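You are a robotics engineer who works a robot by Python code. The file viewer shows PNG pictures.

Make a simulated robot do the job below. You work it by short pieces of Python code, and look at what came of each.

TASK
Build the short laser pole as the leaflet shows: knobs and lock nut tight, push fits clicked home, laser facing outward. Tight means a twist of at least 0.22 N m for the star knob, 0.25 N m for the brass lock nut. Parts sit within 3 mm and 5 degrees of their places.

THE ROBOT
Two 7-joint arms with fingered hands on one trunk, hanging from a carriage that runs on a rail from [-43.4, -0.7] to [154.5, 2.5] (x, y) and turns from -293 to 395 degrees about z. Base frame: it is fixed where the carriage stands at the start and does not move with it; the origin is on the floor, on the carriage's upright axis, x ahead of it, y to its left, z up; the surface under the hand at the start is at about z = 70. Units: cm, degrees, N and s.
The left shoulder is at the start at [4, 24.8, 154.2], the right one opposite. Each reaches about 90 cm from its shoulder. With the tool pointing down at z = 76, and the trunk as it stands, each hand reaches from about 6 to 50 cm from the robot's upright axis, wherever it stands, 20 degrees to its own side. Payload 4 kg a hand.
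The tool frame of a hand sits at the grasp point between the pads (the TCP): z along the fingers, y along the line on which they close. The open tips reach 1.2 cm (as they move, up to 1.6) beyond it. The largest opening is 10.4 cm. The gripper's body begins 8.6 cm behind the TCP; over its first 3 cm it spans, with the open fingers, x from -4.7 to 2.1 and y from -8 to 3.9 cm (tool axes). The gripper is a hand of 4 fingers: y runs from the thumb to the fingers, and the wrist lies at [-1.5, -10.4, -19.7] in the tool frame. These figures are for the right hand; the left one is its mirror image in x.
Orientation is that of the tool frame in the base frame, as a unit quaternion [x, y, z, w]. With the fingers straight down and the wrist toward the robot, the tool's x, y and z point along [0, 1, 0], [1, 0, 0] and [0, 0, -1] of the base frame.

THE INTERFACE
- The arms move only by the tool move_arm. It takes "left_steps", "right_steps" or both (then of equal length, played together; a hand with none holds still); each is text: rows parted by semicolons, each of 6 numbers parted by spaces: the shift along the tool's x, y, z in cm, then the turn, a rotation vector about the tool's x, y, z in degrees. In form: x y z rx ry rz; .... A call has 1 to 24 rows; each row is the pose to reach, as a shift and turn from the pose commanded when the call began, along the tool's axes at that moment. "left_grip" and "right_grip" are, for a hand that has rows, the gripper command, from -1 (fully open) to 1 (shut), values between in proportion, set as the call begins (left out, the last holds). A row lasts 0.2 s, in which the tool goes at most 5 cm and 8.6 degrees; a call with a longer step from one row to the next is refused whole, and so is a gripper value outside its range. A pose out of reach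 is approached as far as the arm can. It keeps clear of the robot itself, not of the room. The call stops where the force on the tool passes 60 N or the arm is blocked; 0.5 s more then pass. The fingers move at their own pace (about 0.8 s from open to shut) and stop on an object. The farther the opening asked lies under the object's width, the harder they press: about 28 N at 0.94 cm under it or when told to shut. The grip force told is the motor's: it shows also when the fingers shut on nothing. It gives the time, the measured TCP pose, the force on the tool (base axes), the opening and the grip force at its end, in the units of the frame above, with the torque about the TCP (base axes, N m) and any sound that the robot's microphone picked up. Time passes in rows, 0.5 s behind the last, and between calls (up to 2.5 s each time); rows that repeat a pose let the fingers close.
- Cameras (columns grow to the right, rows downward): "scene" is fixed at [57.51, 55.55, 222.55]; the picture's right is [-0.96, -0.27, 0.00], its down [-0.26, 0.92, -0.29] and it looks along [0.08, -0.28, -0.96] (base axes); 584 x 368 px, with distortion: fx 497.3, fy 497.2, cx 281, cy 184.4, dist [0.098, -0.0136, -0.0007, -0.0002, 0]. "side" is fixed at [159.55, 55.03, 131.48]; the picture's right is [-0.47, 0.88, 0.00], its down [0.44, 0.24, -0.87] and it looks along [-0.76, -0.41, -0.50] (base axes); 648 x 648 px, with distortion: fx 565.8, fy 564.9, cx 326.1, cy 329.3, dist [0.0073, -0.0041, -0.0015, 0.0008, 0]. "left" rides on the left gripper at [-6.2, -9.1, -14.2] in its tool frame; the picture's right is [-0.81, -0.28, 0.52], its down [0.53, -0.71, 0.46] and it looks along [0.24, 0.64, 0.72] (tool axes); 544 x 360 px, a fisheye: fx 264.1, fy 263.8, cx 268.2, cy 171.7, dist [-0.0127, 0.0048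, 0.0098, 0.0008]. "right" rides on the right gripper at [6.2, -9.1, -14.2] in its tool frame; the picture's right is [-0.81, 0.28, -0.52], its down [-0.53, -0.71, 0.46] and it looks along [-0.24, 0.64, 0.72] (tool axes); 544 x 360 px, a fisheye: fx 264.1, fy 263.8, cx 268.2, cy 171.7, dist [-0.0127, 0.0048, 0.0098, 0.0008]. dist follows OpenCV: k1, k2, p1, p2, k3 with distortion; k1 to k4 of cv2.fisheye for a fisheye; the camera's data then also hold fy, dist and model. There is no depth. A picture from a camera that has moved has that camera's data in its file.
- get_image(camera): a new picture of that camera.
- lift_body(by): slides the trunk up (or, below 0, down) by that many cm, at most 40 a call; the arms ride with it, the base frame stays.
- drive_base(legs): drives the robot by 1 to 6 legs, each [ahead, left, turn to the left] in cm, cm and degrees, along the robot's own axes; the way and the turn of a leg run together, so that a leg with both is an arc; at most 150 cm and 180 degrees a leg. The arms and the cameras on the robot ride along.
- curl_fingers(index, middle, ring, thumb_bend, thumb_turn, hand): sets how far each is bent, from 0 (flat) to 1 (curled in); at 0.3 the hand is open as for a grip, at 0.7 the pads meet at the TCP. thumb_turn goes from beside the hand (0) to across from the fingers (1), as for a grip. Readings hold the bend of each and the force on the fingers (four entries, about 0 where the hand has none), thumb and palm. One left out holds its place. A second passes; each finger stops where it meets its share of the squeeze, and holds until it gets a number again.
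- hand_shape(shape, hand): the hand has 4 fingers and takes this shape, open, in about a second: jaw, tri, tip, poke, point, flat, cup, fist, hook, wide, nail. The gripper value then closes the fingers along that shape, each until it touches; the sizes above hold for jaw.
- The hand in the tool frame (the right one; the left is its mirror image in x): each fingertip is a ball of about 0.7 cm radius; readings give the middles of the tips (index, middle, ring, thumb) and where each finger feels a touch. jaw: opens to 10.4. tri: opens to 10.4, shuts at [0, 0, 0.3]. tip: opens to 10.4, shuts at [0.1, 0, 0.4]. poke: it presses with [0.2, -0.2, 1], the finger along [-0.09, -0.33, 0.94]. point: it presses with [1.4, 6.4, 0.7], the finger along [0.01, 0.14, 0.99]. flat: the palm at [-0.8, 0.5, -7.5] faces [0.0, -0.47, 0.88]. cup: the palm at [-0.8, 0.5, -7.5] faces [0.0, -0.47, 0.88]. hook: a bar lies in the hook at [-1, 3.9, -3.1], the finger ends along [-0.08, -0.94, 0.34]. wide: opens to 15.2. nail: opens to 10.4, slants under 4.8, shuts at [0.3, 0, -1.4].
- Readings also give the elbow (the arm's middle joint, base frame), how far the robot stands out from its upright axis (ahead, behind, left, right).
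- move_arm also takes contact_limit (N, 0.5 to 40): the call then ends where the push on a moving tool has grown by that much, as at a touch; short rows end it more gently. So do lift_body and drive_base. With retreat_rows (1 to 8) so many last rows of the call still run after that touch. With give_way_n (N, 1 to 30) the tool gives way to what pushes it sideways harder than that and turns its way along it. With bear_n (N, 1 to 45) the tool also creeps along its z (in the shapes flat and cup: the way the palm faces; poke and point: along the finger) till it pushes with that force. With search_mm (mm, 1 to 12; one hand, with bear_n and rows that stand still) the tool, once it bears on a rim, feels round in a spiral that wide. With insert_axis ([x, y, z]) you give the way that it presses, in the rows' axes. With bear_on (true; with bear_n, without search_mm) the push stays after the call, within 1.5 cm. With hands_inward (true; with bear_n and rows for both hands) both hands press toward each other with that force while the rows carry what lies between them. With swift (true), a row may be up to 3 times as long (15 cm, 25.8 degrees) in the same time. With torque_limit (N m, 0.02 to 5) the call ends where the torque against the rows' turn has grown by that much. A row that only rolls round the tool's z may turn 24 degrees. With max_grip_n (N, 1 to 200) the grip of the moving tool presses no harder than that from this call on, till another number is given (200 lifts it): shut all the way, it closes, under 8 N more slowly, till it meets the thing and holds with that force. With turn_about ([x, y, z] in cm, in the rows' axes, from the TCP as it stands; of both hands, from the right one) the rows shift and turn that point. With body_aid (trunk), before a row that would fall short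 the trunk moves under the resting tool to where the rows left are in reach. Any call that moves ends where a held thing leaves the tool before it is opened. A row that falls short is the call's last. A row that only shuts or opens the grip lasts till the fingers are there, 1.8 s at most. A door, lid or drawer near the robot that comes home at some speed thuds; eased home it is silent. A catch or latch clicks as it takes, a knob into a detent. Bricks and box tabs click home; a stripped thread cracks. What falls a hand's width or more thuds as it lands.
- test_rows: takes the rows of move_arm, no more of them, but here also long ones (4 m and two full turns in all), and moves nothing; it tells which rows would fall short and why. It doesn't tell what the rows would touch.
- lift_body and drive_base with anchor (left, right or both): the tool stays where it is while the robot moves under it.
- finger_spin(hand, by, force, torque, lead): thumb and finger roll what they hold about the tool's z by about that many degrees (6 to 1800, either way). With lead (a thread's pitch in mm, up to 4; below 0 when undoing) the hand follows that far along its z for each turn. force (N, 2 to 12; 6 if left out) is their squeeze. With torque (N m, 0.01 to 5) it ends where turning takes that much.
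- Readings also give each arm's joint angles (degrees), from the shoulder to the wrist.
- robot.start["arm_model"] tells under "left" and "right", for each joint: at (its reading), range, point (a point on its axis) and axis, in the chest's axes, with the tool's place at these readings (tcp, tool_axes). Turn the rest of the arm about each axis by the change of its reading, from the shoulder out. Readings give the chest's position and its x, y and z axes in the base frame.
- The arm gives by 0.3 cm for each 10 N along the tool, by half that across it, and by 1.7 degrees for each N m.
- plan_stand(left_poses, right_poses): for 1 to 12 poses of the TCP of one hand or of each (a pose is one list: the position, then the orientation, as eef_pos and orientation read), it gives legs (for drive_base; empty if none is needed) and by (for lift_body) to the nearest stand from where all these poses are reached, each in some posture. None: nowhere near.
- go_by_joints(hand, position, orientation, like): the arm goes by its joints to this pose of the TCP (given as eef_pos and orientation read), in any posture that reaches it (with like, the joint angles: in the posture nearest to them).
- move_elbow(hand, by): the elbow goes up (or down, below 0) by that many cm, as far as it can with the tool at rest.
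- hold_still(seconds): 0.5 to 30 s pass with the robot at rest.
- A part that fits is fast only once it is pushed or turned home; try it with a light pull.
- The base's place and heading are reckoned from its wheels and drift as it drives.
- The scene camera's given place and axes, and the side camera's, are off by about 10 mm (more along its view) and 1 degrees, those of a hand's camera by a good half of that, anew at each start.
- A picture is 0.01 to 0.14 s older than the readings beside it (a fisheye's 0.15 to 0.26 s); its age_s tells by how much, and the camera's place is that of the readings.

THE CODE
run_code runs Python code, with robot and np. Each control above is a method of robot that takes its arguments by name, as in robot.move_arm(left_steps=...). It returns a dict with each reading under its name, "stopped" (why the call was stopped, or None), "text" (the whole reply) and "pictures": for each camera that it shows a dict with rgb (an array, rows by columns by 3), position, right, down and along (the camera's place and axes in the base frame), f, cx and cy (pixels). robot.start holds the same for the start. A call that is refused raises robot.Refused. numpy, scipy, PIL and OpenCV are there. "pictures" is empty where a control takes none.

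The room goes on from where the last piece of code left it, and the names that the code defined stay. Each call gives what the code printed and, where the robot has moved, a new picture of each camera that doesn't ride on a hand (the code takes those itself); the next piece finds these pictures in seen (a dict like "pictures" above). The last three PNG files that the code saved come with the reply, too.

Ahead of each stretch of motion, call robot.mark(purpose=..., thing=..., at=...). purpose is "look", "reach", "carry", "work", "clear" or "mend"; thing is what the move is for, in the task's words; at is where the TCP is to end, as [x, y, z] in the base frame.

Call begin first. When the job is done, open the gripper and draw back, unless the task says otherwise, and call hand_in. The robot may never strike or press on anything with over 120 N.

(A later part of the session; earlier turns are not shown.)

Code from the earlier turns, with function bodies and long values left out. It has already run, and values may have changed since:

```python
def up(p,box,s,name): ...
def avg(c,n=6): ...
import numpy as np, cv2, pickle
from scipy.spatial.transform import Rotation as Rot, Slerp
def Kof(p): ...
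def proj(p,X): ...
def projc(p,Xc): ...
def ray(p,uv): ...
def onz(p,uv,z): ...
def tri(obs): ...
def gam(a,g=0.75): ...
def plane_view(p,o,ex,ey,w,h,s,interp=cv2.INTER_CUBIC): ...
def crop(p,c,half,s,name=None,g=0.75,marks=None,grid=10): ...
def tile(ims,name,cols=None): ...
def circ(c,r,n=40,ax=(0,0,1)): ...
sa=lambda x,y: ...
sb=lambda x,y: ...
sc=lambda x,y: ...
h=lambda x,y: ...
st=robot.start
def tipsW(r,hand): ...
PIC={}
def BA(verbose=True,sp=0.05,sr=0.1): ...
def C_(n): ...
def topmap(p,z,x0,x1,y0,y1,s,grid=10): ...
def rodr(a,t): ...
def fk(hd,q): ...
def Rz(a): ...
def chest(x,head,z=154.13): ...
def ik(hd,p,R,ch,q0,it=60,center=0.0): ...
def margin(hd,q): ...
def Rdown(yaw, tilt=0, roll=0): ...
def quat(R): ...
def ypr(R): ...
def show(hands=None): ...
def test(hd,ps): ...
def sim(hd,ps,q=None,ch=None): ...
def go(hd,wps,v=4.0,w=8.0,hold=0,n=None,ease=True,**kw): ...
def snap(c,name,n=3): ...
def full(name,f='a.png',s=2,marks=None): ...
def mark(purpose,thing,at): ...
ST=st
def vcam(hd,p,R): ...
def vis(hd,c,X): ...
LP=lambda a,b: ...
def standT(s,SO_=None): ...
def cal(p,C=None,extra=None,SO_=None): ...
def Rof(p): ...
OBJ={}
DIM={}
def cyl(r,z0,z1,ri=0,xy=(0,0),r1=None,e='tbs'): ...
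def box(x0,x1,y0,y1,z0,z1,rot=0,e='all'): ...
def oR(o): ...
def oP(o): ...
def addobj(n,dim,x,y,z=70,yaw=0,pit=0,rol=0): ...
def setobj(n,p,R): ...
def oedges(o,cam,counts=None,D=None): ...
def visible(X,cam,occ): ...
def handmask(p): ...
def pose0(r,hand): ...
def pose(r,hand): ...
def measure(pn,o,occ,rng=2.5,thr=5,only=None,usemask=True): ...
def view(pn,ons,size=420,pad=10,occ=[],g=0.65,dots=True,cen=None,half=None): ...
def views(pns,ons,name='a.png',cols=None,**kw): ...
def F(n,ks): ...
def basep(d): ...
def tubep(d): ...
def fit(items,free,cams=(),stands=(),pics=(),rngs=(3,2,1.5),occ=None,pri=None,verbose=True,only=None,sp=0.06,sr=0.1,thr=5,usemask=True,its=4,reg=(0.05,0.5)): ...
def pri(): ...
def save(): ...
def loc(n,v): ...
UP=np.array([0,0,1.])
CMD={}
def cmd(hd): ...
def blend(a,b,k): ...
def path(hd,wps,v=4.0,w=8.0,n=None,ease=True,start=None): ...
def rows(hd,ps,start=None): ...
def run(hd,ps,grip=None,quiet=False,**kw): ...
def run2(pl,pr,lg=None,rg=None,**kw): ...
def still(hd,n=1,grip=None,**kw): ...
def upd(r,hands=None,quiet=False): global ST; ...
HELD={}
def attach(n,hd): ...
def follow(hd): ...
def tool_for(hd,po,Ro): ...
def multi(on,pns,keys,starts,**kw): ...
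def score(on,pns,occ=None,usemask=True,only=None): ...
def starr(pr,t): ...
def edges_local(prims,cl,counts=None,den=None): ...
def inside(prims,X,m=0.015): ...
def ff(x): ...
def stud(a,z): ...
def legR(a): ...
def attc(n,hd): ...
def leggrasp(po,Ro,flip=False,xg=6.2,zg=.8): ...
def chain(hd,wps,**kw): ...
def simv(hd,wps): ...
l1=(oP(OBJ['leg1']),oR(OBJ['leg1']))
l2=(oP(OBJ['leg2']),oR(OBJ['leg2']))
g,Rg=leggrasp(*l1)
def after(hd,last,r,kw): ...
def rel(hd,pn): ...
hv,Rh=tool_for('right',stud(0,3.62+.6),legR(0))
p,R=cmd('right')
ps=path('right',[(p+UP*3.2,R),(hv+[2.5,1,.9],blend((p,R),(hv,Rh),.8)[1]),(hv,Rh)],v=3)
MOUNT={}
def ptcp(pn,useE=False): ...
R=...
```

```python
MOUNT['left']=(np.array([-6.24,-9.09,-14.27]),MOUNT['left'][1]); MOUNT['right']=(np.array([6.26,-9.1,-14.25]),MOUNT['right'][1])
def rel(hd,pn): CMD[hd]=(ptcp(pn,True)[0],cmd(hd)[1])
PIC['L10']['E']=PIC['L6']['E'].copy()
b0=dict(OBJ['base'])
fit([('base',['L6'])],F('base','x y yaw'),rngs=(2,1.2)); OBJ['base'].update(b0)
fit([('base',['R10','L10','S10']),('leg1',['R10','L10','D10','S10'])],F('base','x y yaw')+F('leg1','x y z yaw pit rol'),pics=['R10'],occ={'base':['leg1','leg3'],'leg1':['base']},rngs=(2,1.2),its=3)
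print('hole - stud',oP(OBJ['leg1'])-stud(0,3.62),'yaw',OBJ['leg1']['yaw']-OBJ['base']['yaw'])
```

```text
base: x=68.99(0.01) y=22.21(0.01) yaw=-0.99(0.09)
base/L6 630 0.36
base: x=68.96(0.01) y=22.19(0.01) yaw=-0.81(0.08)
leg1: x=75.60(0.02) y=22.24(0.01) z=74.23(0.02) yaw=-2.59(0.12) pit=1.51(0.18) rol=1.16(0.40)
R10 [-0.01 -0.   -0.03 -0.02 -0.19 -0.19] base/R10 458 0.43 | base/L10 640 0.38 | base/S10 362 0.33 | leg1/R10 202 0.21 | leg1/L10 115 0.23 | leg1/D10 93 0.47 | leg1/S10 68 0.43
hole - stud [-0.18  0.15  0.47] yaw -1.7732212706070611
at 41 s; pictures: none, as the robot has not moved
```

```python
OBJ['base'].update(b0)
def seatleg(n,a_):
    attc(n,'right')
    a=tool_for('right',stud(a_,3.62+.2),legR(a_)); b=tool_for('right',stud(a_,1.64-.1),legR(a_))
    ps=path('right',[a],n=2,ease=False)+[a]+path('right',[b],n=7,ease=False,start=a)
    mark('carry','leg',b[0]); r=run('right',ps,contact_limit=5)
    follow('right'); print('from seat',oP(OBJ[n])-stud(a_,1.64))
rel('right','R10'); seatleg('leg1',0)
snap('right','R11'); snap('left','L11'); snap('side','D11'); PIC['L11']['E']=PIC['L6']['E'].copy()
setobj('leg1',stud(0,DIM['base']['h']),legR(0))
tile([view(n,['leg1'],size=480,occ=['base']) for n in('R11','L11','D11')],'a.png')
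```

```text
t 44.2 stopped: stopped in row 10 (right hand): the force on the tool changed by as much as was asked; the commanded pose now lies on the row's line, as far along as the tool got | chest z 144.14
  >> right joints allow a turn about the tool's z of: [160.0, -110.0] | stopped in row 10 (right hand): the force on the tool changed by as much as was asked; the commanded pose now lies on the row's line, as far along as the tool got
  right [82.18 21.6  72.69] ypr [273.2   0.7  -0.8] F [0.5, 1.9, -1.5] T [0.02, -0.02, -0.09] w 2.35 g 13.7 jaw ff [8.5, 2.1, 1.9, 0.0, 13.9, 0.0]
    q [23, 18, -83, 64, 65, -77, -133] elb [103.0, 19.0, 115.0] tips [[0.48, 1.7, 0.35], [-1.06, 1.69, 0.34], [-2.74, 1.51, 0.05], [0.0, -2.18, 0.29]]
     right_touch [[0.62, 1.22, 0.27], [-0.94, 1.03, 0.23], [-2.54, 1.07, 0.01], [-0.17, -1.61, 0.31]]
    off target [ 0.14 -0.2   0.49]
from seat [ 0.14 -0.17  0.4 ]
at 44 s; pictures: scene, side, a.png
```

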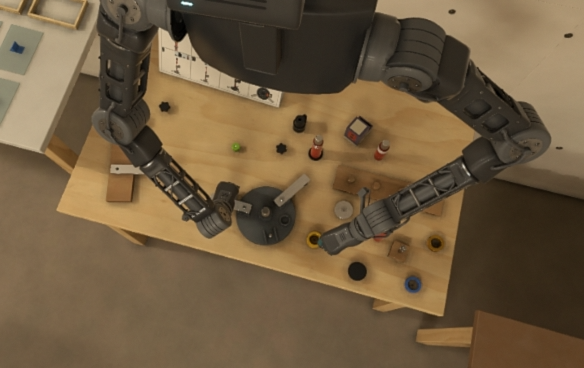

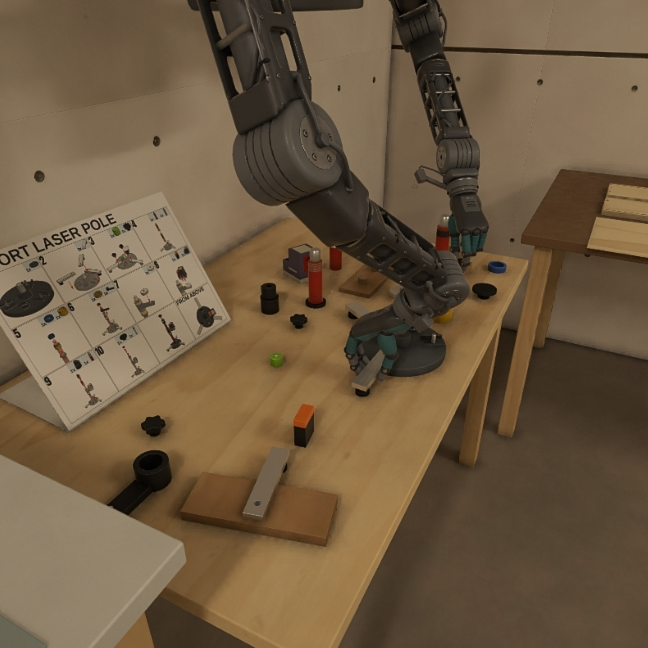

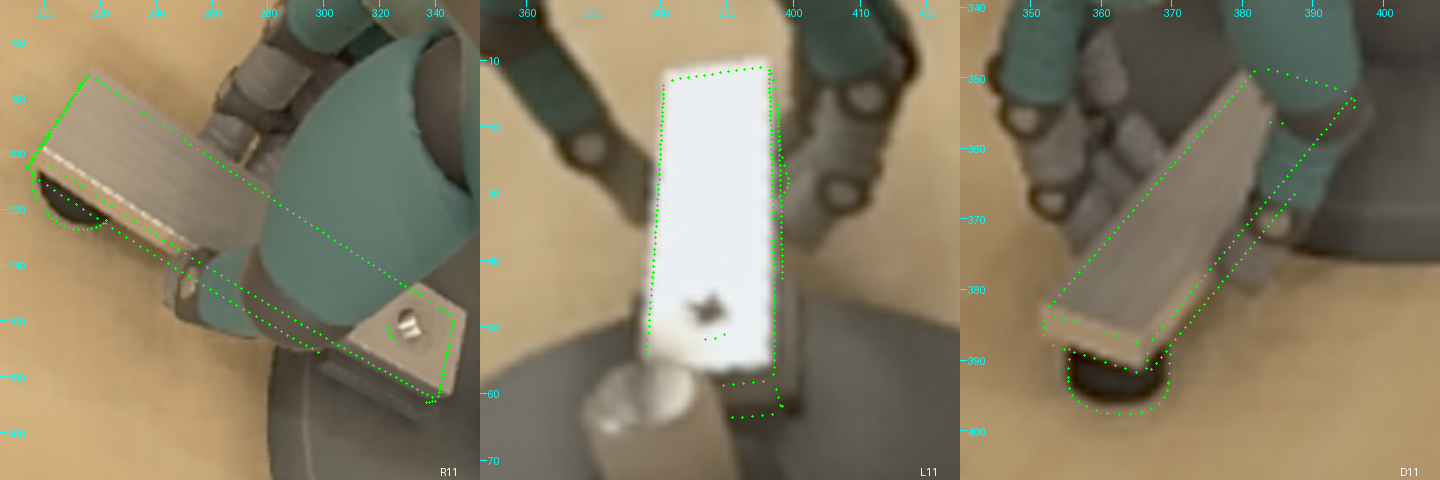

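```python
follow('right'); OBJ['leg1']['x']-=.14; OBJ['leg1']['y']+=.17
fit([('base',['R11','L11']),('leg1',['R11','L11','D11'])],F('leg1','x y z yaw pit rol'),pics=['R11'],occ={'base':['leg1','leg3'],'leg1':['base']},rngs=(3,2,1.2),its=3)
print(oP(OBJ['leg1'])-stud(0,1.64), ptcp('R11',True)[0])
p,R=cmd('right')
go('right',[(p+[-.08,.12,-.5],R)],n=3,ease=False,contact_limit=7)
```

```text
leg1: x=75.78(0.02) y=22.06(0.01) z=72.23(0.02) yaw=-0.94(0.12) pit=0.99(0.16) rol=-0.22(0.39)
R11 [-0.02 -0.   -0.03  0.01 -0.09 -0.07] base/R11 390 0.45 | base/L11 641 0.49 | leg1/R11 201 0.17 | leg1/L11 108 0.15 | leg1/D11 92 0.27
[-0.   -0.03  0.45] [82.12 21.64 72.58]
t 45.1 stopped: None | chest z 144.16
  >> right joints allow a turn about the tool's z of: [160.0, -110.0]
  right [82.21 21.75 72.27] ypr [273.3   0.7  -0.9] F [1.2, -1.9, 4.9] T [0.02, -0.01, -0.01] w 2.19 g 13.8 jaw ff [8.5, 3.3, 2.7, 0.0, 13.3, 0.1]
    q [23, 18, -83, 63, 65, -77, -134] elb [103.0, 19.0, 115.0] tips [[0.49, 1.61, 0.38], [-1.06, 1.69, 0.34], [-2.71, 1.67, 0.03], [0.0, -2.18, 0.29]]
     right_touch [[0.63, 1.33, 0.41], [-0.94, 1.19, 0.41], [-2.56, 1.03, 0.07], [0.03, -1.68, 0.33]]
    off target [0.11 0.03 0.08]
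at 45 s; pictures: scene, side
```

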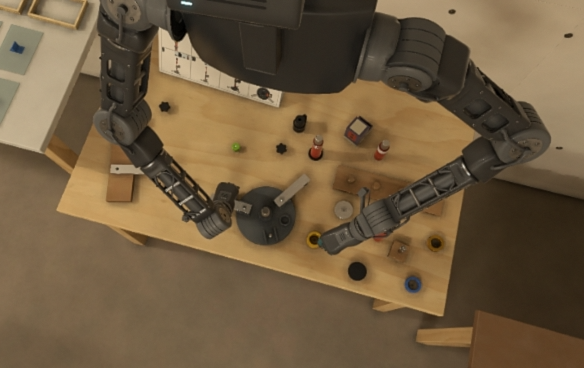

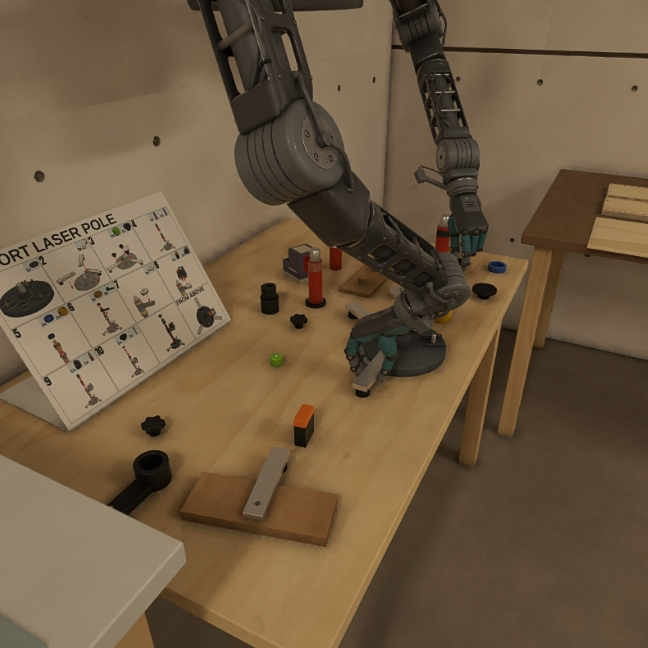

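```python
setobj('leg1',stud(0,DIM['base']['h']),legR(0))
p,R=cmd('right')
mark('clear','leg',p+UP*4); run('right',[(p,R)],grip=0.0,quiet=True)
g,Rg=leggrasp(*l2,flip=True,xg=6.3); Rg=Rz(2)@Rg
ps=path('right',[(p+UP*4.5,R),((97,20.5,80),Rdown(280)),(g+[-1.5,0,5.5],Rg),(g+UP*2.5,Rg)],v=3.5)
test('right',ps)
mark('reach','leg',g); run('right',ps)
snap('right','R12'); snap('left','L12'); snap('side','D12'); snap('scene','S12'); PIC['L12']['E']=PIC['L6']['E'].copy()
fit([('leg2',['R12']),('plank',['R12'])],[],pics=['R12'],rngs=(4,2,1.5),occ={'plank':['leg2'],'leg2':['plank']})
fit([('leg1',['L12','D12','S12'])],F('leg1','x y z yaw pit'),rngs=(2,1.5),occ={'leg1':['base']}); print(oP(OBJ['leg1'])-stud(0,1.64))
tile([view('R12',['leg2'],size=480),view('L12','leg1',size=480,occ=['base']),view('D12','leg1',size=480,occ=['base'])],'a.png')
```

```text
test: every row is in reach
right fingertips at the last pose, as now bent (base frame): [[112.7, 16.4, 74.8], [111.1, 15.9, 74.8], [109.6, 15.4, 75.2], [110.1, 22.6, 74.9]]
t 50.0 stopped: None | chest z 144.15
  >> right joints allow a turn about the tool's z of: [240.0, -90.0]
  right [110.99  19.07  75.16] ypr [287.4   0.2  -0.3] F [0.7, 0.1, -0.5] T [-0.01, -0.02, 0.01] w 5.17 g 0.0 jaw ff [0.1, 0.0, 0.0, 0.0, 0.0, 0.0]
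    q [20, 54, -84, 82, 64, -71, -159] elb [121.0, 15.0, 124.0] tips [[0.56, 3.3, 0.44], [-1.13, 3.22, 0.39], [-2.71, 3.26, 0.0], [-0.02, -3.37, 0.28]]
    off target [-0.16 -0.22  0.03]

R12 [-0.17  0.    0.16 -0.06  0.17 -0.03] leg2/R12 170 0.16 | plank/R12 203 0.18
leg1: x=75.76(0.03) y=22.03(0.02) z=71.94(0.03) yaw=-0.80(0.16) pit=0.47(0.24)
leg1/L12 171 0.23 | leg1/D12 144 0.13 | leg1/S12 101 0.22
[-0.02 -0.06  0.16]
at 50 s; pictures: scene, side, a.png
```

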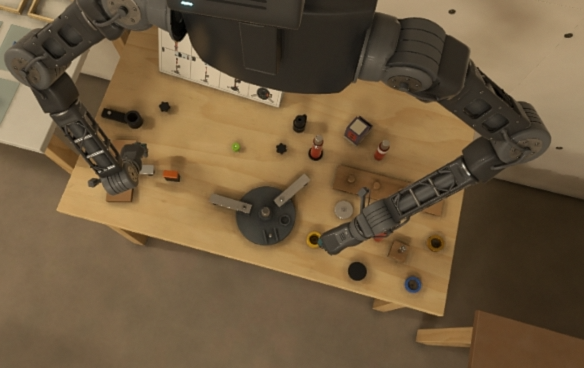

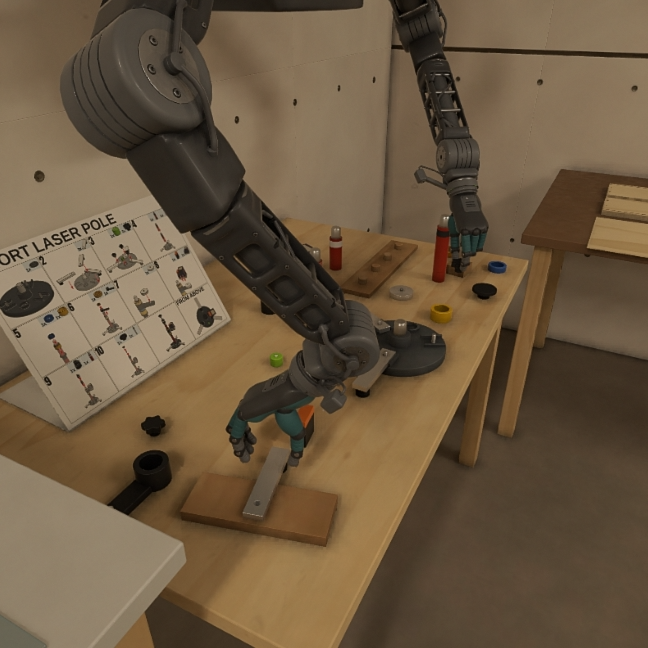

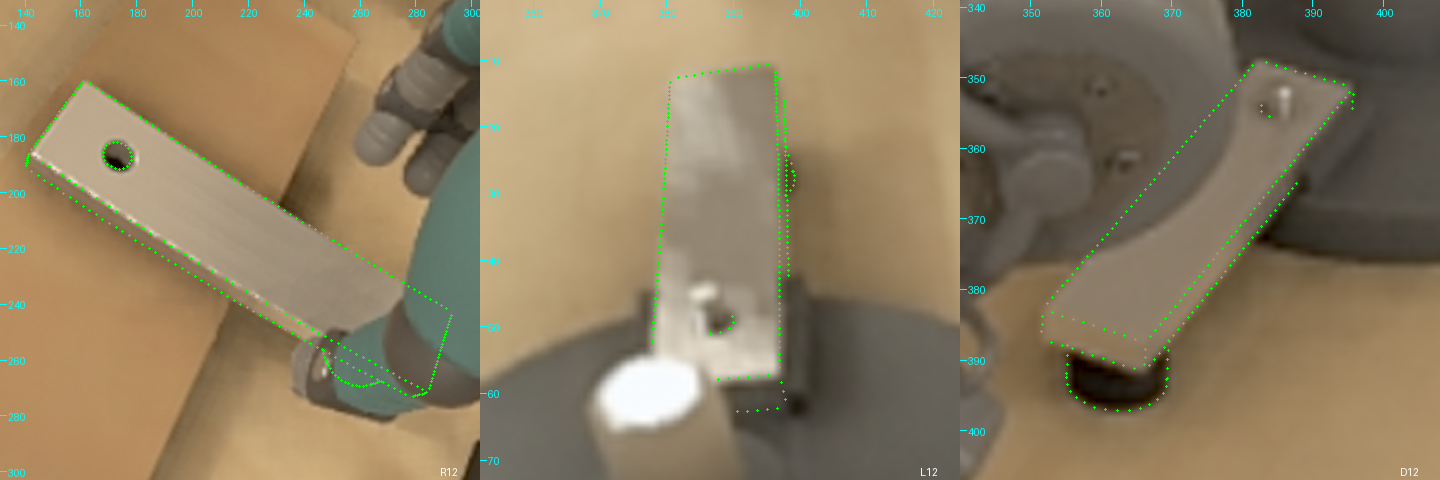

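```python
setobj('leg1',stud(0,DIM['base']['h']),legR(0))
rel('right','R12')
go('right',[(g,Rg)],v=1.6,quiet=True)
still('right',1,grip=1,max_grip_n=14)
snap('right','R13'); snap('side','D13')
fit([('plank',['R13'])],[],pics=['R13'],rngs=(4,2,1.5),occ={'plank':['leg2']})
multi('leg2',['R13','D13'],'x y z yaw pit',[{},dict(y=-.3,x=.1,yaw=-3),dict(y=.3,yaw=3)],rngs=(3,2))
rel('right','R13'); attc('leg2','right'); print(HELD['right'][1])
hv,Rh=tool_for('right',stud(120,3.62+.6),legR(120)); p,R=cmd('right')
ps=path('right',[(p+UP*6+[-.5,0,0],R),((97,26,81),Rdown(268)),((76,35,79),Rdown(228)),(hv+[1.5,.8,1.5],Rh),(hv,Rh)],v=4)
sim('right',ps); test('right',ps); print(hv,ypr(Rh),len(ps))
view('R13','leg2',size=500).save('a.png')
```

```text
t 52.8 stopped: None | chest z 144.15
  >> right joints allow a turn about the tool's z of: [240.0, -100.0]
  right [111.41  19.49  72.44] ypr [287.4   0.3  -0.3] F [0.4, 0.4, -0.2] T [0.0, -0.01, -0.04] w 2.13 g 14.2 jaw ff [7.8, 3.4, 2.4, 0.1, 13.3, 0.1]
    q [20, 50, -84, 74, 64, -69, -162] elb [119.0, 15.0, 122.0] tips [[0.55, 1.87, 0.3], [-1.09, 1.79, 0.37], [-2.6, 1.52, -0.01], [0.11, -2.01, 0.25]]
     right_mean force [0.14, 0.06, 0.09]
     right_touch [[0.66, 1.45, 0.35], [-1.08, 1.34, 0.48], [-2.66, 1.03, 0.0], [0.08, -1.45, 0.25]]
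    off target [ 0.17  0.13 -0.11]

R13 [ 0.03  0.03  0.04  0.04 -0.02  0.  ] plank/R13 188 0.34
leg2: x=117.34(0.01) y=20.65(0.02) z=71.88(0.03) yaw=190.94(0.17) pit=-0.52(0.26)
leg2/R13 181 0.18 | leg2/D13 141 0.25
[6.14 0.53 0.61]
sim err 0.01 margin 12 elbow ymin 14 [  27.   -5.  -66.   37.   73.  -56. -102.] [ 90.  22. 116.]
test: every row is in reach
right fingertips at the last pose, as now bent (base frame): [[61.5, 32.0, 74.6], [60.6, 33.4, 74.6], [59.8, 34.8, 75.0], [64.3, 34.6, 74.7]]
[62.48 33.43 74.9 ] [215.77   0.58  -0.18] 17
at 53 s; pictures: scene, side, a.png
```

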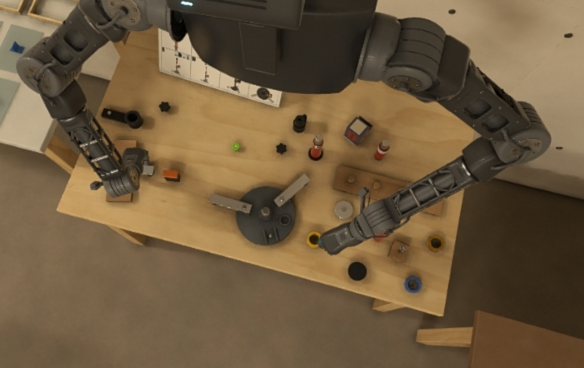

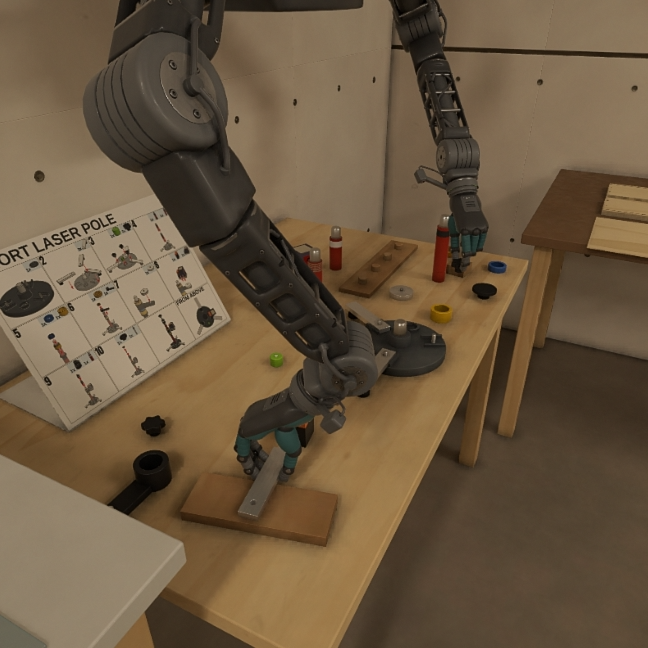

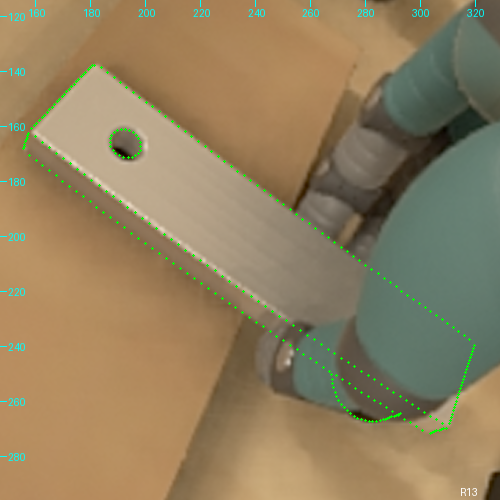

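```python
mark('carry','leg',hv); run('right',ps); follow('right')
snap('right','R14'); snap('left','L14'); snap('side','D14'); snap('scene','S14'); PIC['L14']['E']=PIC['L6']['E'].copy()
fit([('base',['R14']),('leg1',['R14']),('leg3',['R14'])],[],pics=['R14'],occ={'base':['leg1','leg2','leg3'],'leg1':['base'],'leg3':['base']},rngs=(3,2,1.2),its=3)
multi('leg2',['R14','L14','D14','S14'],'x y z yaw pit rol',[{},dict(x=.15,yaw=1.5),dict(x=-.15,yaw=-1.5)],rngs=(3,2))
print('hole - stud',oP(OBJ['leg2'])-stud(120,3.62),'yaw',OBJ['leg2']['yaw']-OBJ['base']['yaw'])
tile([view(n,['leg2','base'],size=600,occ=['leg1','base','leg3','leg2']) for n in('R14','L14')],'a.png',2)
```

```text
t 56.7 stopped: None | chest z 144.27
  >> right joints allow a turn about the tool's z of: [90.0, -10.0]
  right [62.7  33.48 74.72] ypr [215.8   0.3  -0.3] F [0.8, -0.4, -0.5] T [0.02, 0.03, -0.01] w 2.23 g 14.1 jaw ff [7.7, 3.3, 2.8, 0.1, 13.9, 0.0]
    q [30, -4, -75, 35, 82, -53, -103] elb [90.0, 23.0, 117.0] tips [[0.55, 1.87, 0.3], [-1.09, 1.79, 0.37], [-2.73, 1.49, 0.03], [0.03, -2.03, 0.27]]
     right_touch [[0.65, 1.31, 0.38], [-0.98, 1.18, 0.42], [-2.7, 1.03, 0.03], [0.03, -1.53, 0.31]]
    off target [ 0.22  0.05 -0.18]

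R14 [ 0.09 -0.02 -0.04 -0.07 -0.05 -0.04] base/R14 775 0.40 | leg1/R14 103 0.26 | leg3/R14 210 0.23
leg2: x=65.98(0.01) y=28.43(0.01) z=73.92(0.01) yaw=121.27(0.14) pit=-1.12(0.17) rol=-1.25(0.43)
leg2/R14 181 0.23 | leg2/L14 139 0.18 | leg2/D14 153 0.26 | leg2/S14 73 0.27
hole - stud [0.34 0.29 0.16] yaw 122.0600286678337
at 57 s; pictures: scene, side, a.png
```

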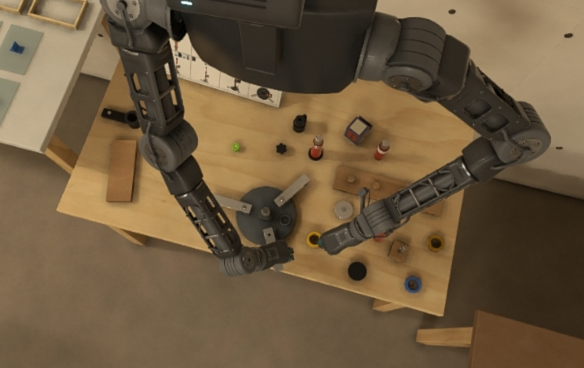

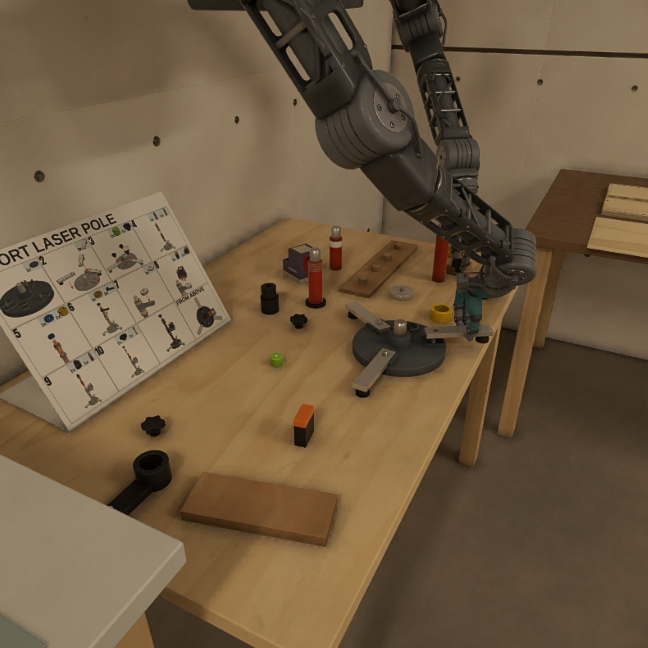

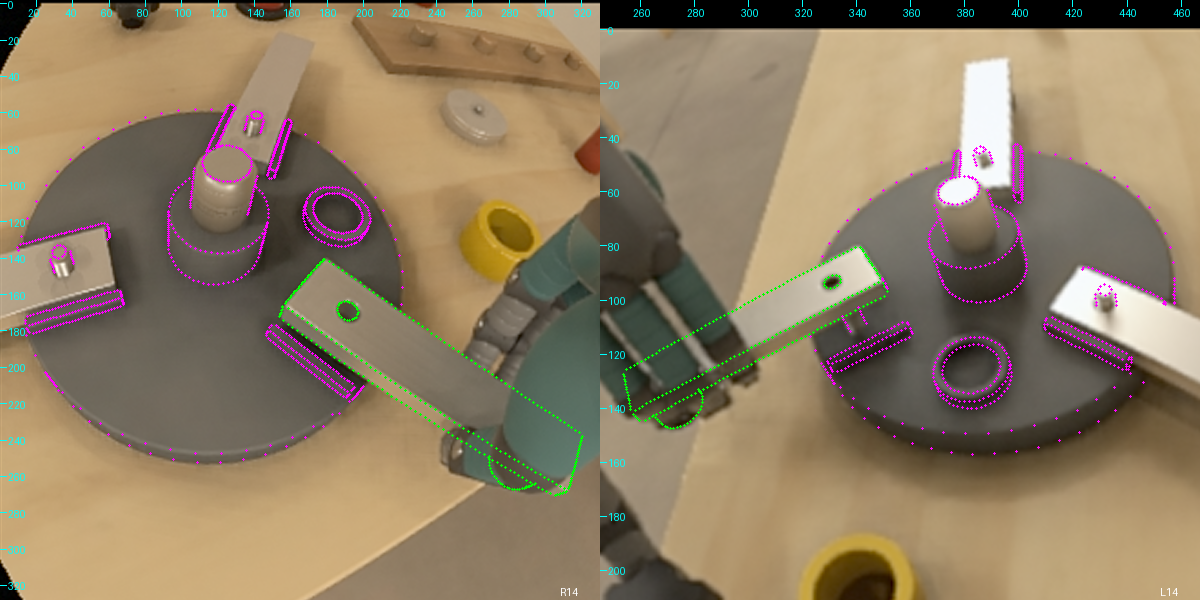

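```python
fit([('base',['R14','L14','D14','S14']),('leg2',['R14','L14','D14','S14'])],F('base','x y yaw')+F('leg2','x y z yaw pit rol'),pics=['R14'],occ={'base':['leg1','leg2','leg3'],'leg2':['base']},rngs=(2,1.2),its=3)
print('hole - stud',oP(OBJ['leg2'])-stud(120,3.62))
rel('right','R14'); seatleg('leg2',120)
snap('right','R15'); snap('left','L15'); snap('side','D15'); PIC['L15']['E']=PIC['L6']['E'].copy()
setobj('leg2',stud(120,DIM['base']['h']),legR(120))
tile([view(n,['leg2'],size=480,occ=['base']) for n in('R15','L15','D15')],'a.png')
```

```text
base: x=68.97(0.01) y=22.23(0.01) yaw=-0.41(0.07)
leg2: x=65.97(0.01) y=28.42(0.01) z=73.93(0.01) yaw=121.12(0.15) pit=-1.11(0.18) rol=-0.89(0.44)
R14 [ 0.06  0.01 -0.   -0.07 -0.13  0.02] base/R14 782 0.40 | base/L14 581 0.48 | base/D14 402 0.32 | base/S14 339 0.41 | leg2/R14 179 0.20 | leg2/L14 138 0.14 | leg2/D14 151 0.25 | leg2/S14 71 0.25
hole - stud [0.37 0.27 0.17]
t 59.1 stopped: None | chest z 144.3
  >> right hand out of reach, approached as far as the arm can: row 10 (row 10: the arm is stretched; short by 0.3 cm and 0.0 degrees) | right joints allow a turn about the tool's z of: [40.0, 0.0]
  right [62.49 33.38 72.98] ypr [214.6   1.6  -1.3] F [0.9, -0.6, -0.6] T [-0.01, 0.04, 0.05] w 2.11 g 13.9 jaw ff [6.9, 2.5, 3.1, 0.0, 13.6, 0.1]
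    q [33, -14, -77, 15, 94, -52, -115] elb [85.0, 23.0, 119.0] tips [[0.6, 1.69, 0.3], [-1.09, 1.79, 0.37], [-2.77, 1.52, -0.02], [0.02, -2.09, 0.27]]
     right_touch [[0.61, 1.22, 0.37], [-1.0, 1.1, 0.41], [-2.77, 1.0, 0.02], [-0.01, -1.57, 0.35]]
    off target [0.1  0.   0.77]
from seat [0.13 0.02 0.67]
at 59 s; pictures: scene, side, a.png
```

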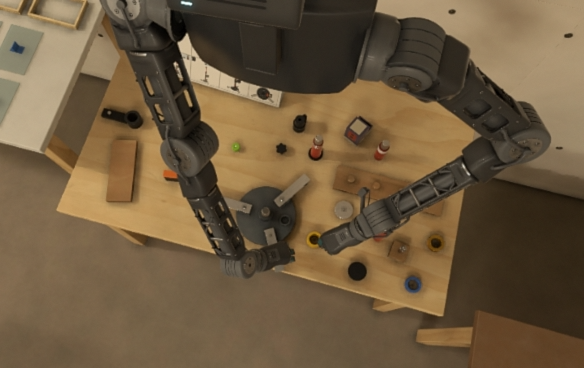

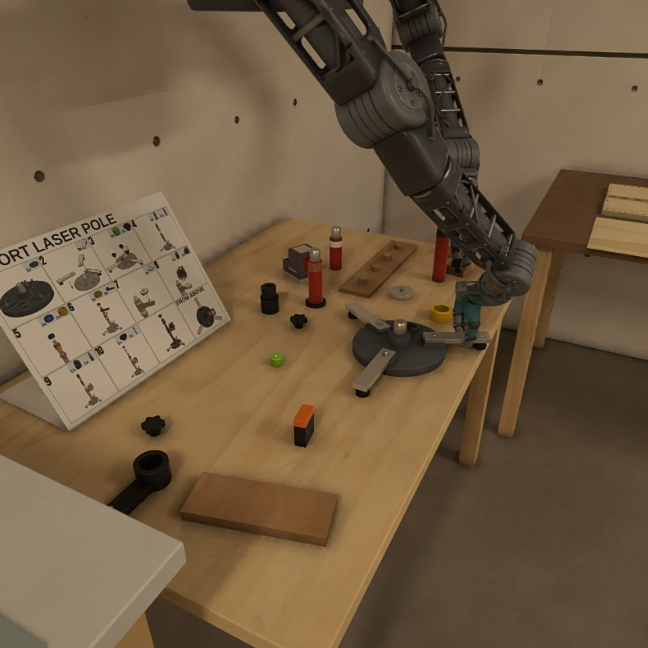

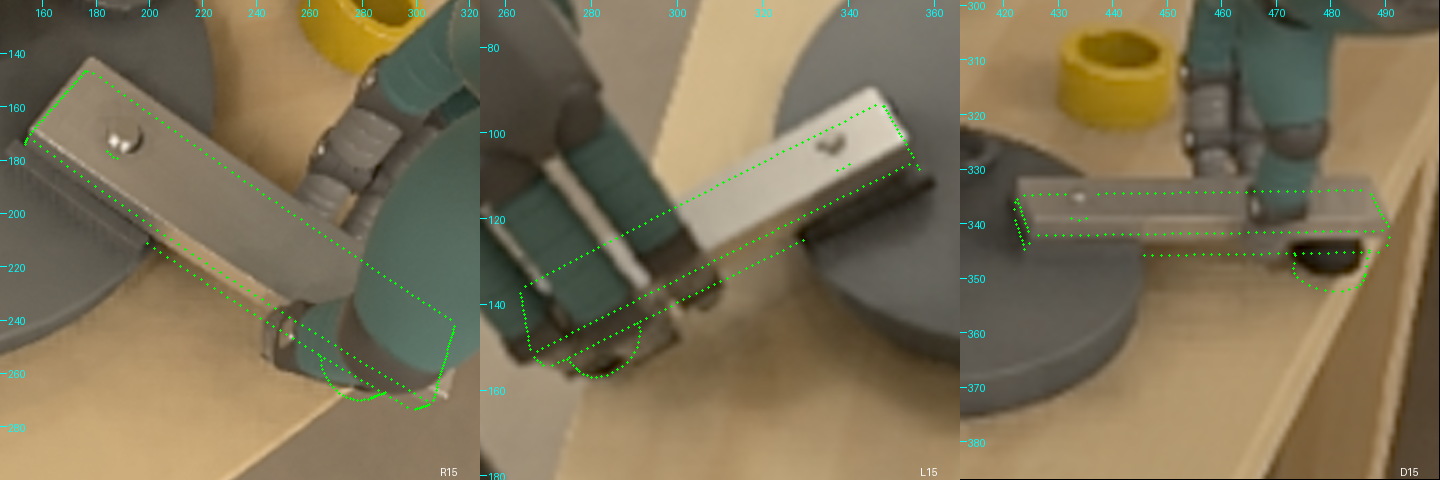

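```python
mark('carry','leg',pose(ST,'right')[0]-UP*.7)
def lift(by,**kw):
    z0=ST['chest position'][2]; old={hd:cmd(hd) for hd in('left','right')}
    r=upd(robot.lift_body(by=by,**kw))
    for hd in old: m=pose(r,hd); CMD[hd]=(m[0],blend(old[hd],m,.3)[1])
    return r
lift(-0.75,contact_limit=6)
snap('right','R16'); snap('left','L16'); snap('side','D16')
fit([('base',['R16','L16']),('leg2',['R16','L16','D16'])],F('leg2','x y z yaw pit rol'),pics=['R16','L16'],occ={'base':['leg1','leg2','leg3'],'leg2':['base']},rngs=(3,2,1.2),its=3)
print(oP(OBJ['leg2'])-stud(120,1.64))
tile([view(n,['leg2'],size=480,occ=['base']) for n in('R16','L16','D16')],'a.png')
```

```text
t 60.3 stopped: the force on the tool changed by as much as was asked; the commanded pose is now the measured one | chest z 143.95
  >> stopped: the force on the tool changed by as much as was asked; the commanded pose is now the measured one
  left [48.22 26.89 81.54] ypr [39.8 -0.2 -0.4] F [0.0, -0.1, 0.5] T [0.0, -0.01, -0.01] w 2.75 g 8.3 tip ff [7.8, 0.0, 0.1, 0.0, 7.8, 0.0]
    q [-6, 59, -56, 104, 31, -14, -1] elb [20.0, 4.0, 125.0] tips [[0.04, 1.98, 0.25], [0.78, -0.22, -5.89], [2.51, -0.4, -6.61], [0.16, -2.18, 0.29]]
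     left_touch [[-0.04, 1.54, 0.42], None, None, [0.09, -1.62, 0.41]]
  right [62.54 33.46 72.53] ypr [214.6   1.4  -1.1] F [1.9, 0.5, -0.4] T [-0.01, -0.03, 0.09] w 2.12 g 14.1 jaw ff [6.5, 2.4, 3.2, 0.0, 14.1, 0.0]
    q [34, -14, -81, 14, 98, -52, -115] elb [85.0, 23.0, 119.0] tips [[0.53, 1.72, 0.37], [-1.09, 1.79, 0.37], [-2.77, 1.52, -0.02], [0.02, -2.09, 0.27]]
     right_touch [[0.52, 1.21, 0.35], [-1.06, 1.09, 0.35], [-2.71, 1.07, -0.01], [-0.05, -1.55, 0.34]]
leg2: x=65.65(0.02) y=28.21(0.01) z=71.89(0.02) yaw=120.49(0.18) pit=-0.20(0.23) rol=1.01(0.45)
R16 [-0.04 -0.04 -0.03 -0.12 -0.05  0.09] L16 [-0.06 -0.07 -0.01 -0.13  0.02  0.01] base/R16 767 0.43 | base/L16 630 0.43 | leg2/R16 157 0.22 | leg2/L16 96 0.20 | leg2/D16 126 0.39
[0.05 0.05 0.1 ]
at 60 s; pictures: scene, side, a.png
```

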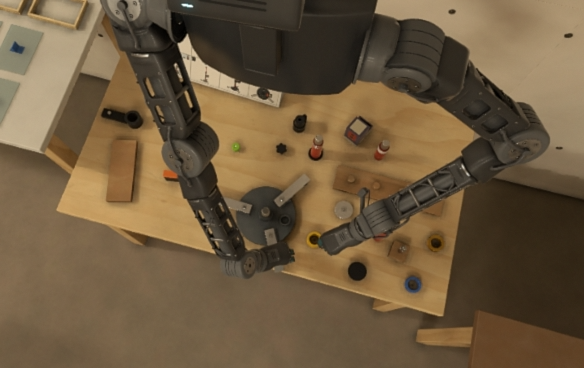

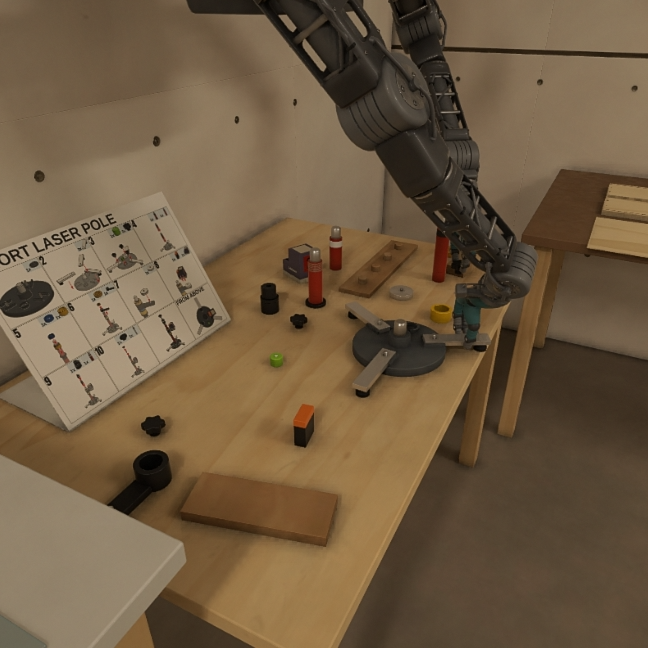

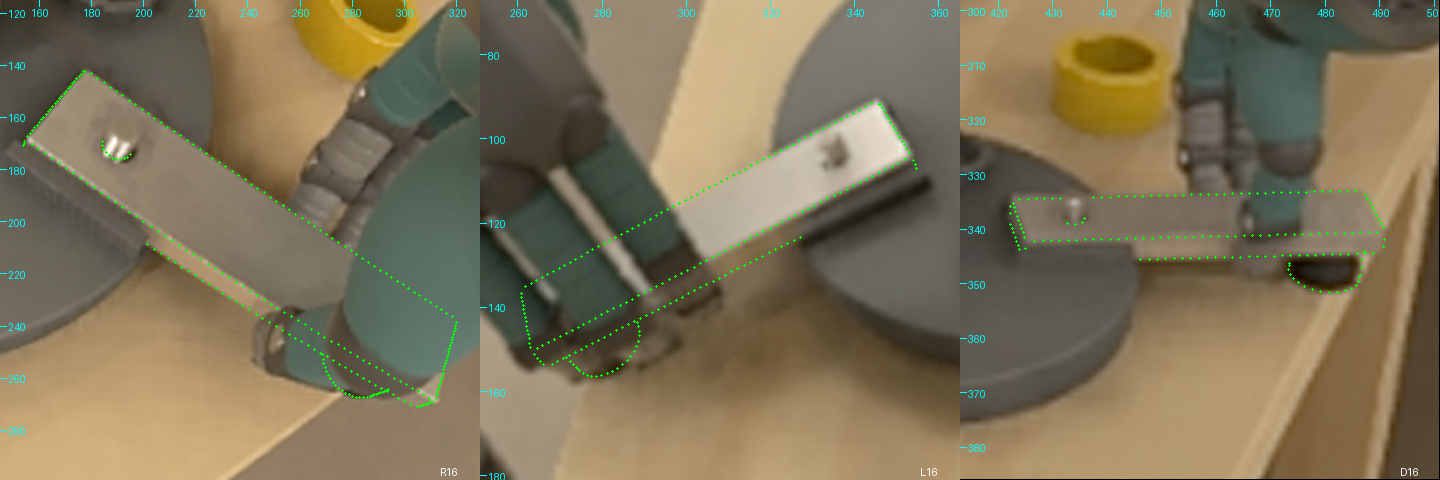

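```python
DIM['base']['h']=1.68
for n,a in(('leg1',0),('leg2',120),('leg3',240)): setobj(n,stud(a,1.75),legR(a))
save()
p,R=cmd('right')
mark('clear','leg',p+UP*4); run('right',[(p,R)],grip=0.0,quiet=True)
Rv=Rdown(115); gv=loc('vial',(0,0,1.25))-Rv@[0,-.1,.35]
ps=path('right',[(p+UP*5,R),((73,22,82),Rdown(170)),(gv+[-1.5,2.5,6.5],Rdown(120)),(gv+UP*4.5,Rv)],v=4)
test('right',ps)
mark('reach','green vial',gv); run('right',ps,quiet=True)
upd(robot.hand_shape(shape='tip',hand='right'),'right')
snap('right','R17'); snap('left','L17'); snap('side','D17'); snap('scene','S17')
PIC['L17']['E']=PIC['L16']['E'].copy()
fit([('vial',['R17']),('knob2',['R17']),('base',['R17']),('leg1',['R17']),('leg3',['R17'])],[],pics=['R17'],occ={'base':['leg1','leg2','leg3'],'leg1':['base'],'leg3':['base']},rngs=(3,2,1.2),its=3)
full('R17',marks=[proj(C_('R17'),oedges(OBJ[n],C_('R17'))[0][::2]) for n in('vial','knob2','leg1','leg3')])
```

```text
test: every row is in reach
right fingertips at the last pose, as now bent (base frame): [[82.6, 6.1, 75.8], [84.1, 6.8, 75.8], [85.6, 7.5, 76.2], [85.9, 0.3, 75.9]]
t 66.5 stopped: None | chest z 143.91
  right [84.56  3.24 76.09] ypr [115.3  -0.1   0.1] F [0.3, 0.4, 0.2] T [-0.05, -0.03, 0.0] w 9.22 g 0.0 tip ff [0.0, 0.0, 0.0, 0.0, 0.0, 0.0]
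    q [-63, 2, -11, 96, -58, 3, 39] elb [98.0, -22.0, 126.0] tips [[0.11, 5.86, 0.22], [-0.94, -0.4, -4.5], [-2.5, -0.74, -5.03], [-0.01, -5.93, 0.23]]

R17 [-0.04 -0.08  0.07 -0.04 -0.02  0.04] vial/R17 106 0.27 | knob2/R17 76 0.43 | base/R17 520 0.36 | leg1/R17 70 0.30 | leg3/R17 235 0.21
at 73 s; pictures: scene, side, a.png
```

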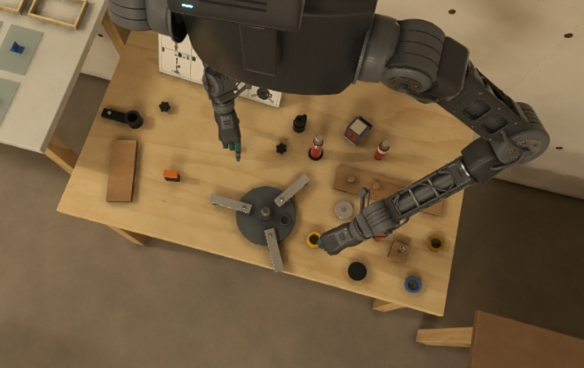

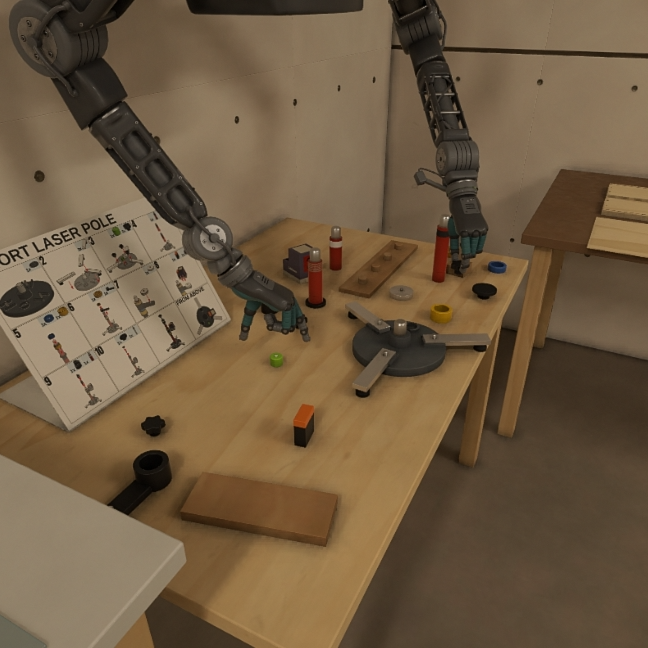

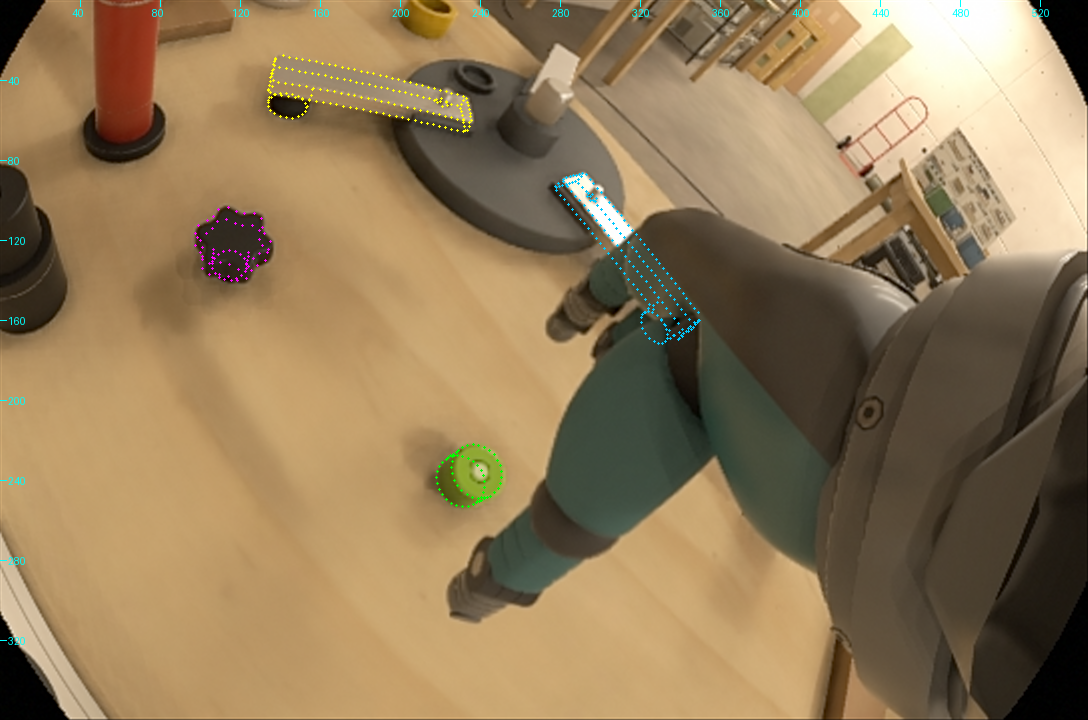

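```python
fit([('vial',['R17'])],F('vial','x y'),rngs=(2,1.2))
rel('right','R17')
gv=loc('vial',(0,0,1.22))-Rv@[0.05,-.1,.36]
go('right',[(gv,Rv)],v=1.5,grip=0.2)
still('right',1,grip=1,max_grip_n=12)
snap('right','R18'); snap('side','D18')
fit([('vial',['R18','D18'])],F('vial','x y z'),rngs=(3,2,1.2))
rel('right','R18'); attc('vial','right'); print(HELD['right'][1])
tile([view('R18','vial',size=480,pad=25),view('D18','vial',size=480,pad=15)],'a.png')
```

```text
vial: x=84.58(0.01) y=3.34(0.02)
vial/R17 106 0.29
t 76.2 stopped: None | chest z 143.88
  >> right joints allow a turn about the tool's z of: [0.0, -100.0]
  right [84.52  3.6  71.85] ypr [114.8   0.    0.1] F [-1.3, -0.3, 0.2] T [-0.01, 0.0, -0.01] w 3.92 g 0.1 tip ff [0.1, 0.0, 0.0, 0.1, 0.1, 0.0]
    q [-57, -2, -7, 86, -51, 8, 29] elb [95.0, -19.0, 123.0] tips [[0.03, 2.6, 0.4], [-0.89, -0.38, -4.75], [-2.5, -0.64, -5.48], [0.03, -2.68, 0.4]]
    off target [-0.06  0.15  0.13]
t 78.6 stopped: None | chest z 143.88
  >> right joints allow a turn about the tool's z of: [0.0, -100.0]
  right [84.57  3.37 71.84] ypr [114.8   0.    0.1] F [1.1, 0.0, 1.0] T [0.0, -0.02, 0.02] w 1.98 g 11.9 tip ff [12.1, 0.0, 0.0, 0.0, 11.9, 0.0]
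    q [-57, -3, -7, 86, -51, 8, 29] elb [96.0, -20.0, 124.0] tips [[0.11, 1.54, 0.42], [-0.9, -0.32, -5.82], [-2.49, -0.5, -6.47], [0.03, -1.84, 0.36]]
     right_mean force [0.02, 0.09, 0.23]
     right_touch [[0.1, 1.23, 0.39], None, None, [0.02, -1.27, 0.3]]
    off target [ 0.01 -0.14  0.07]
vial: x=84.52(0.02) y=3.35(0.04) z=70.07(0.05)
vial/R18 59 0.24 | vial/D18 25 0.28
[-0.01 -0.03  1.69]
at 79 s; pictures: scene, side, a.png
```

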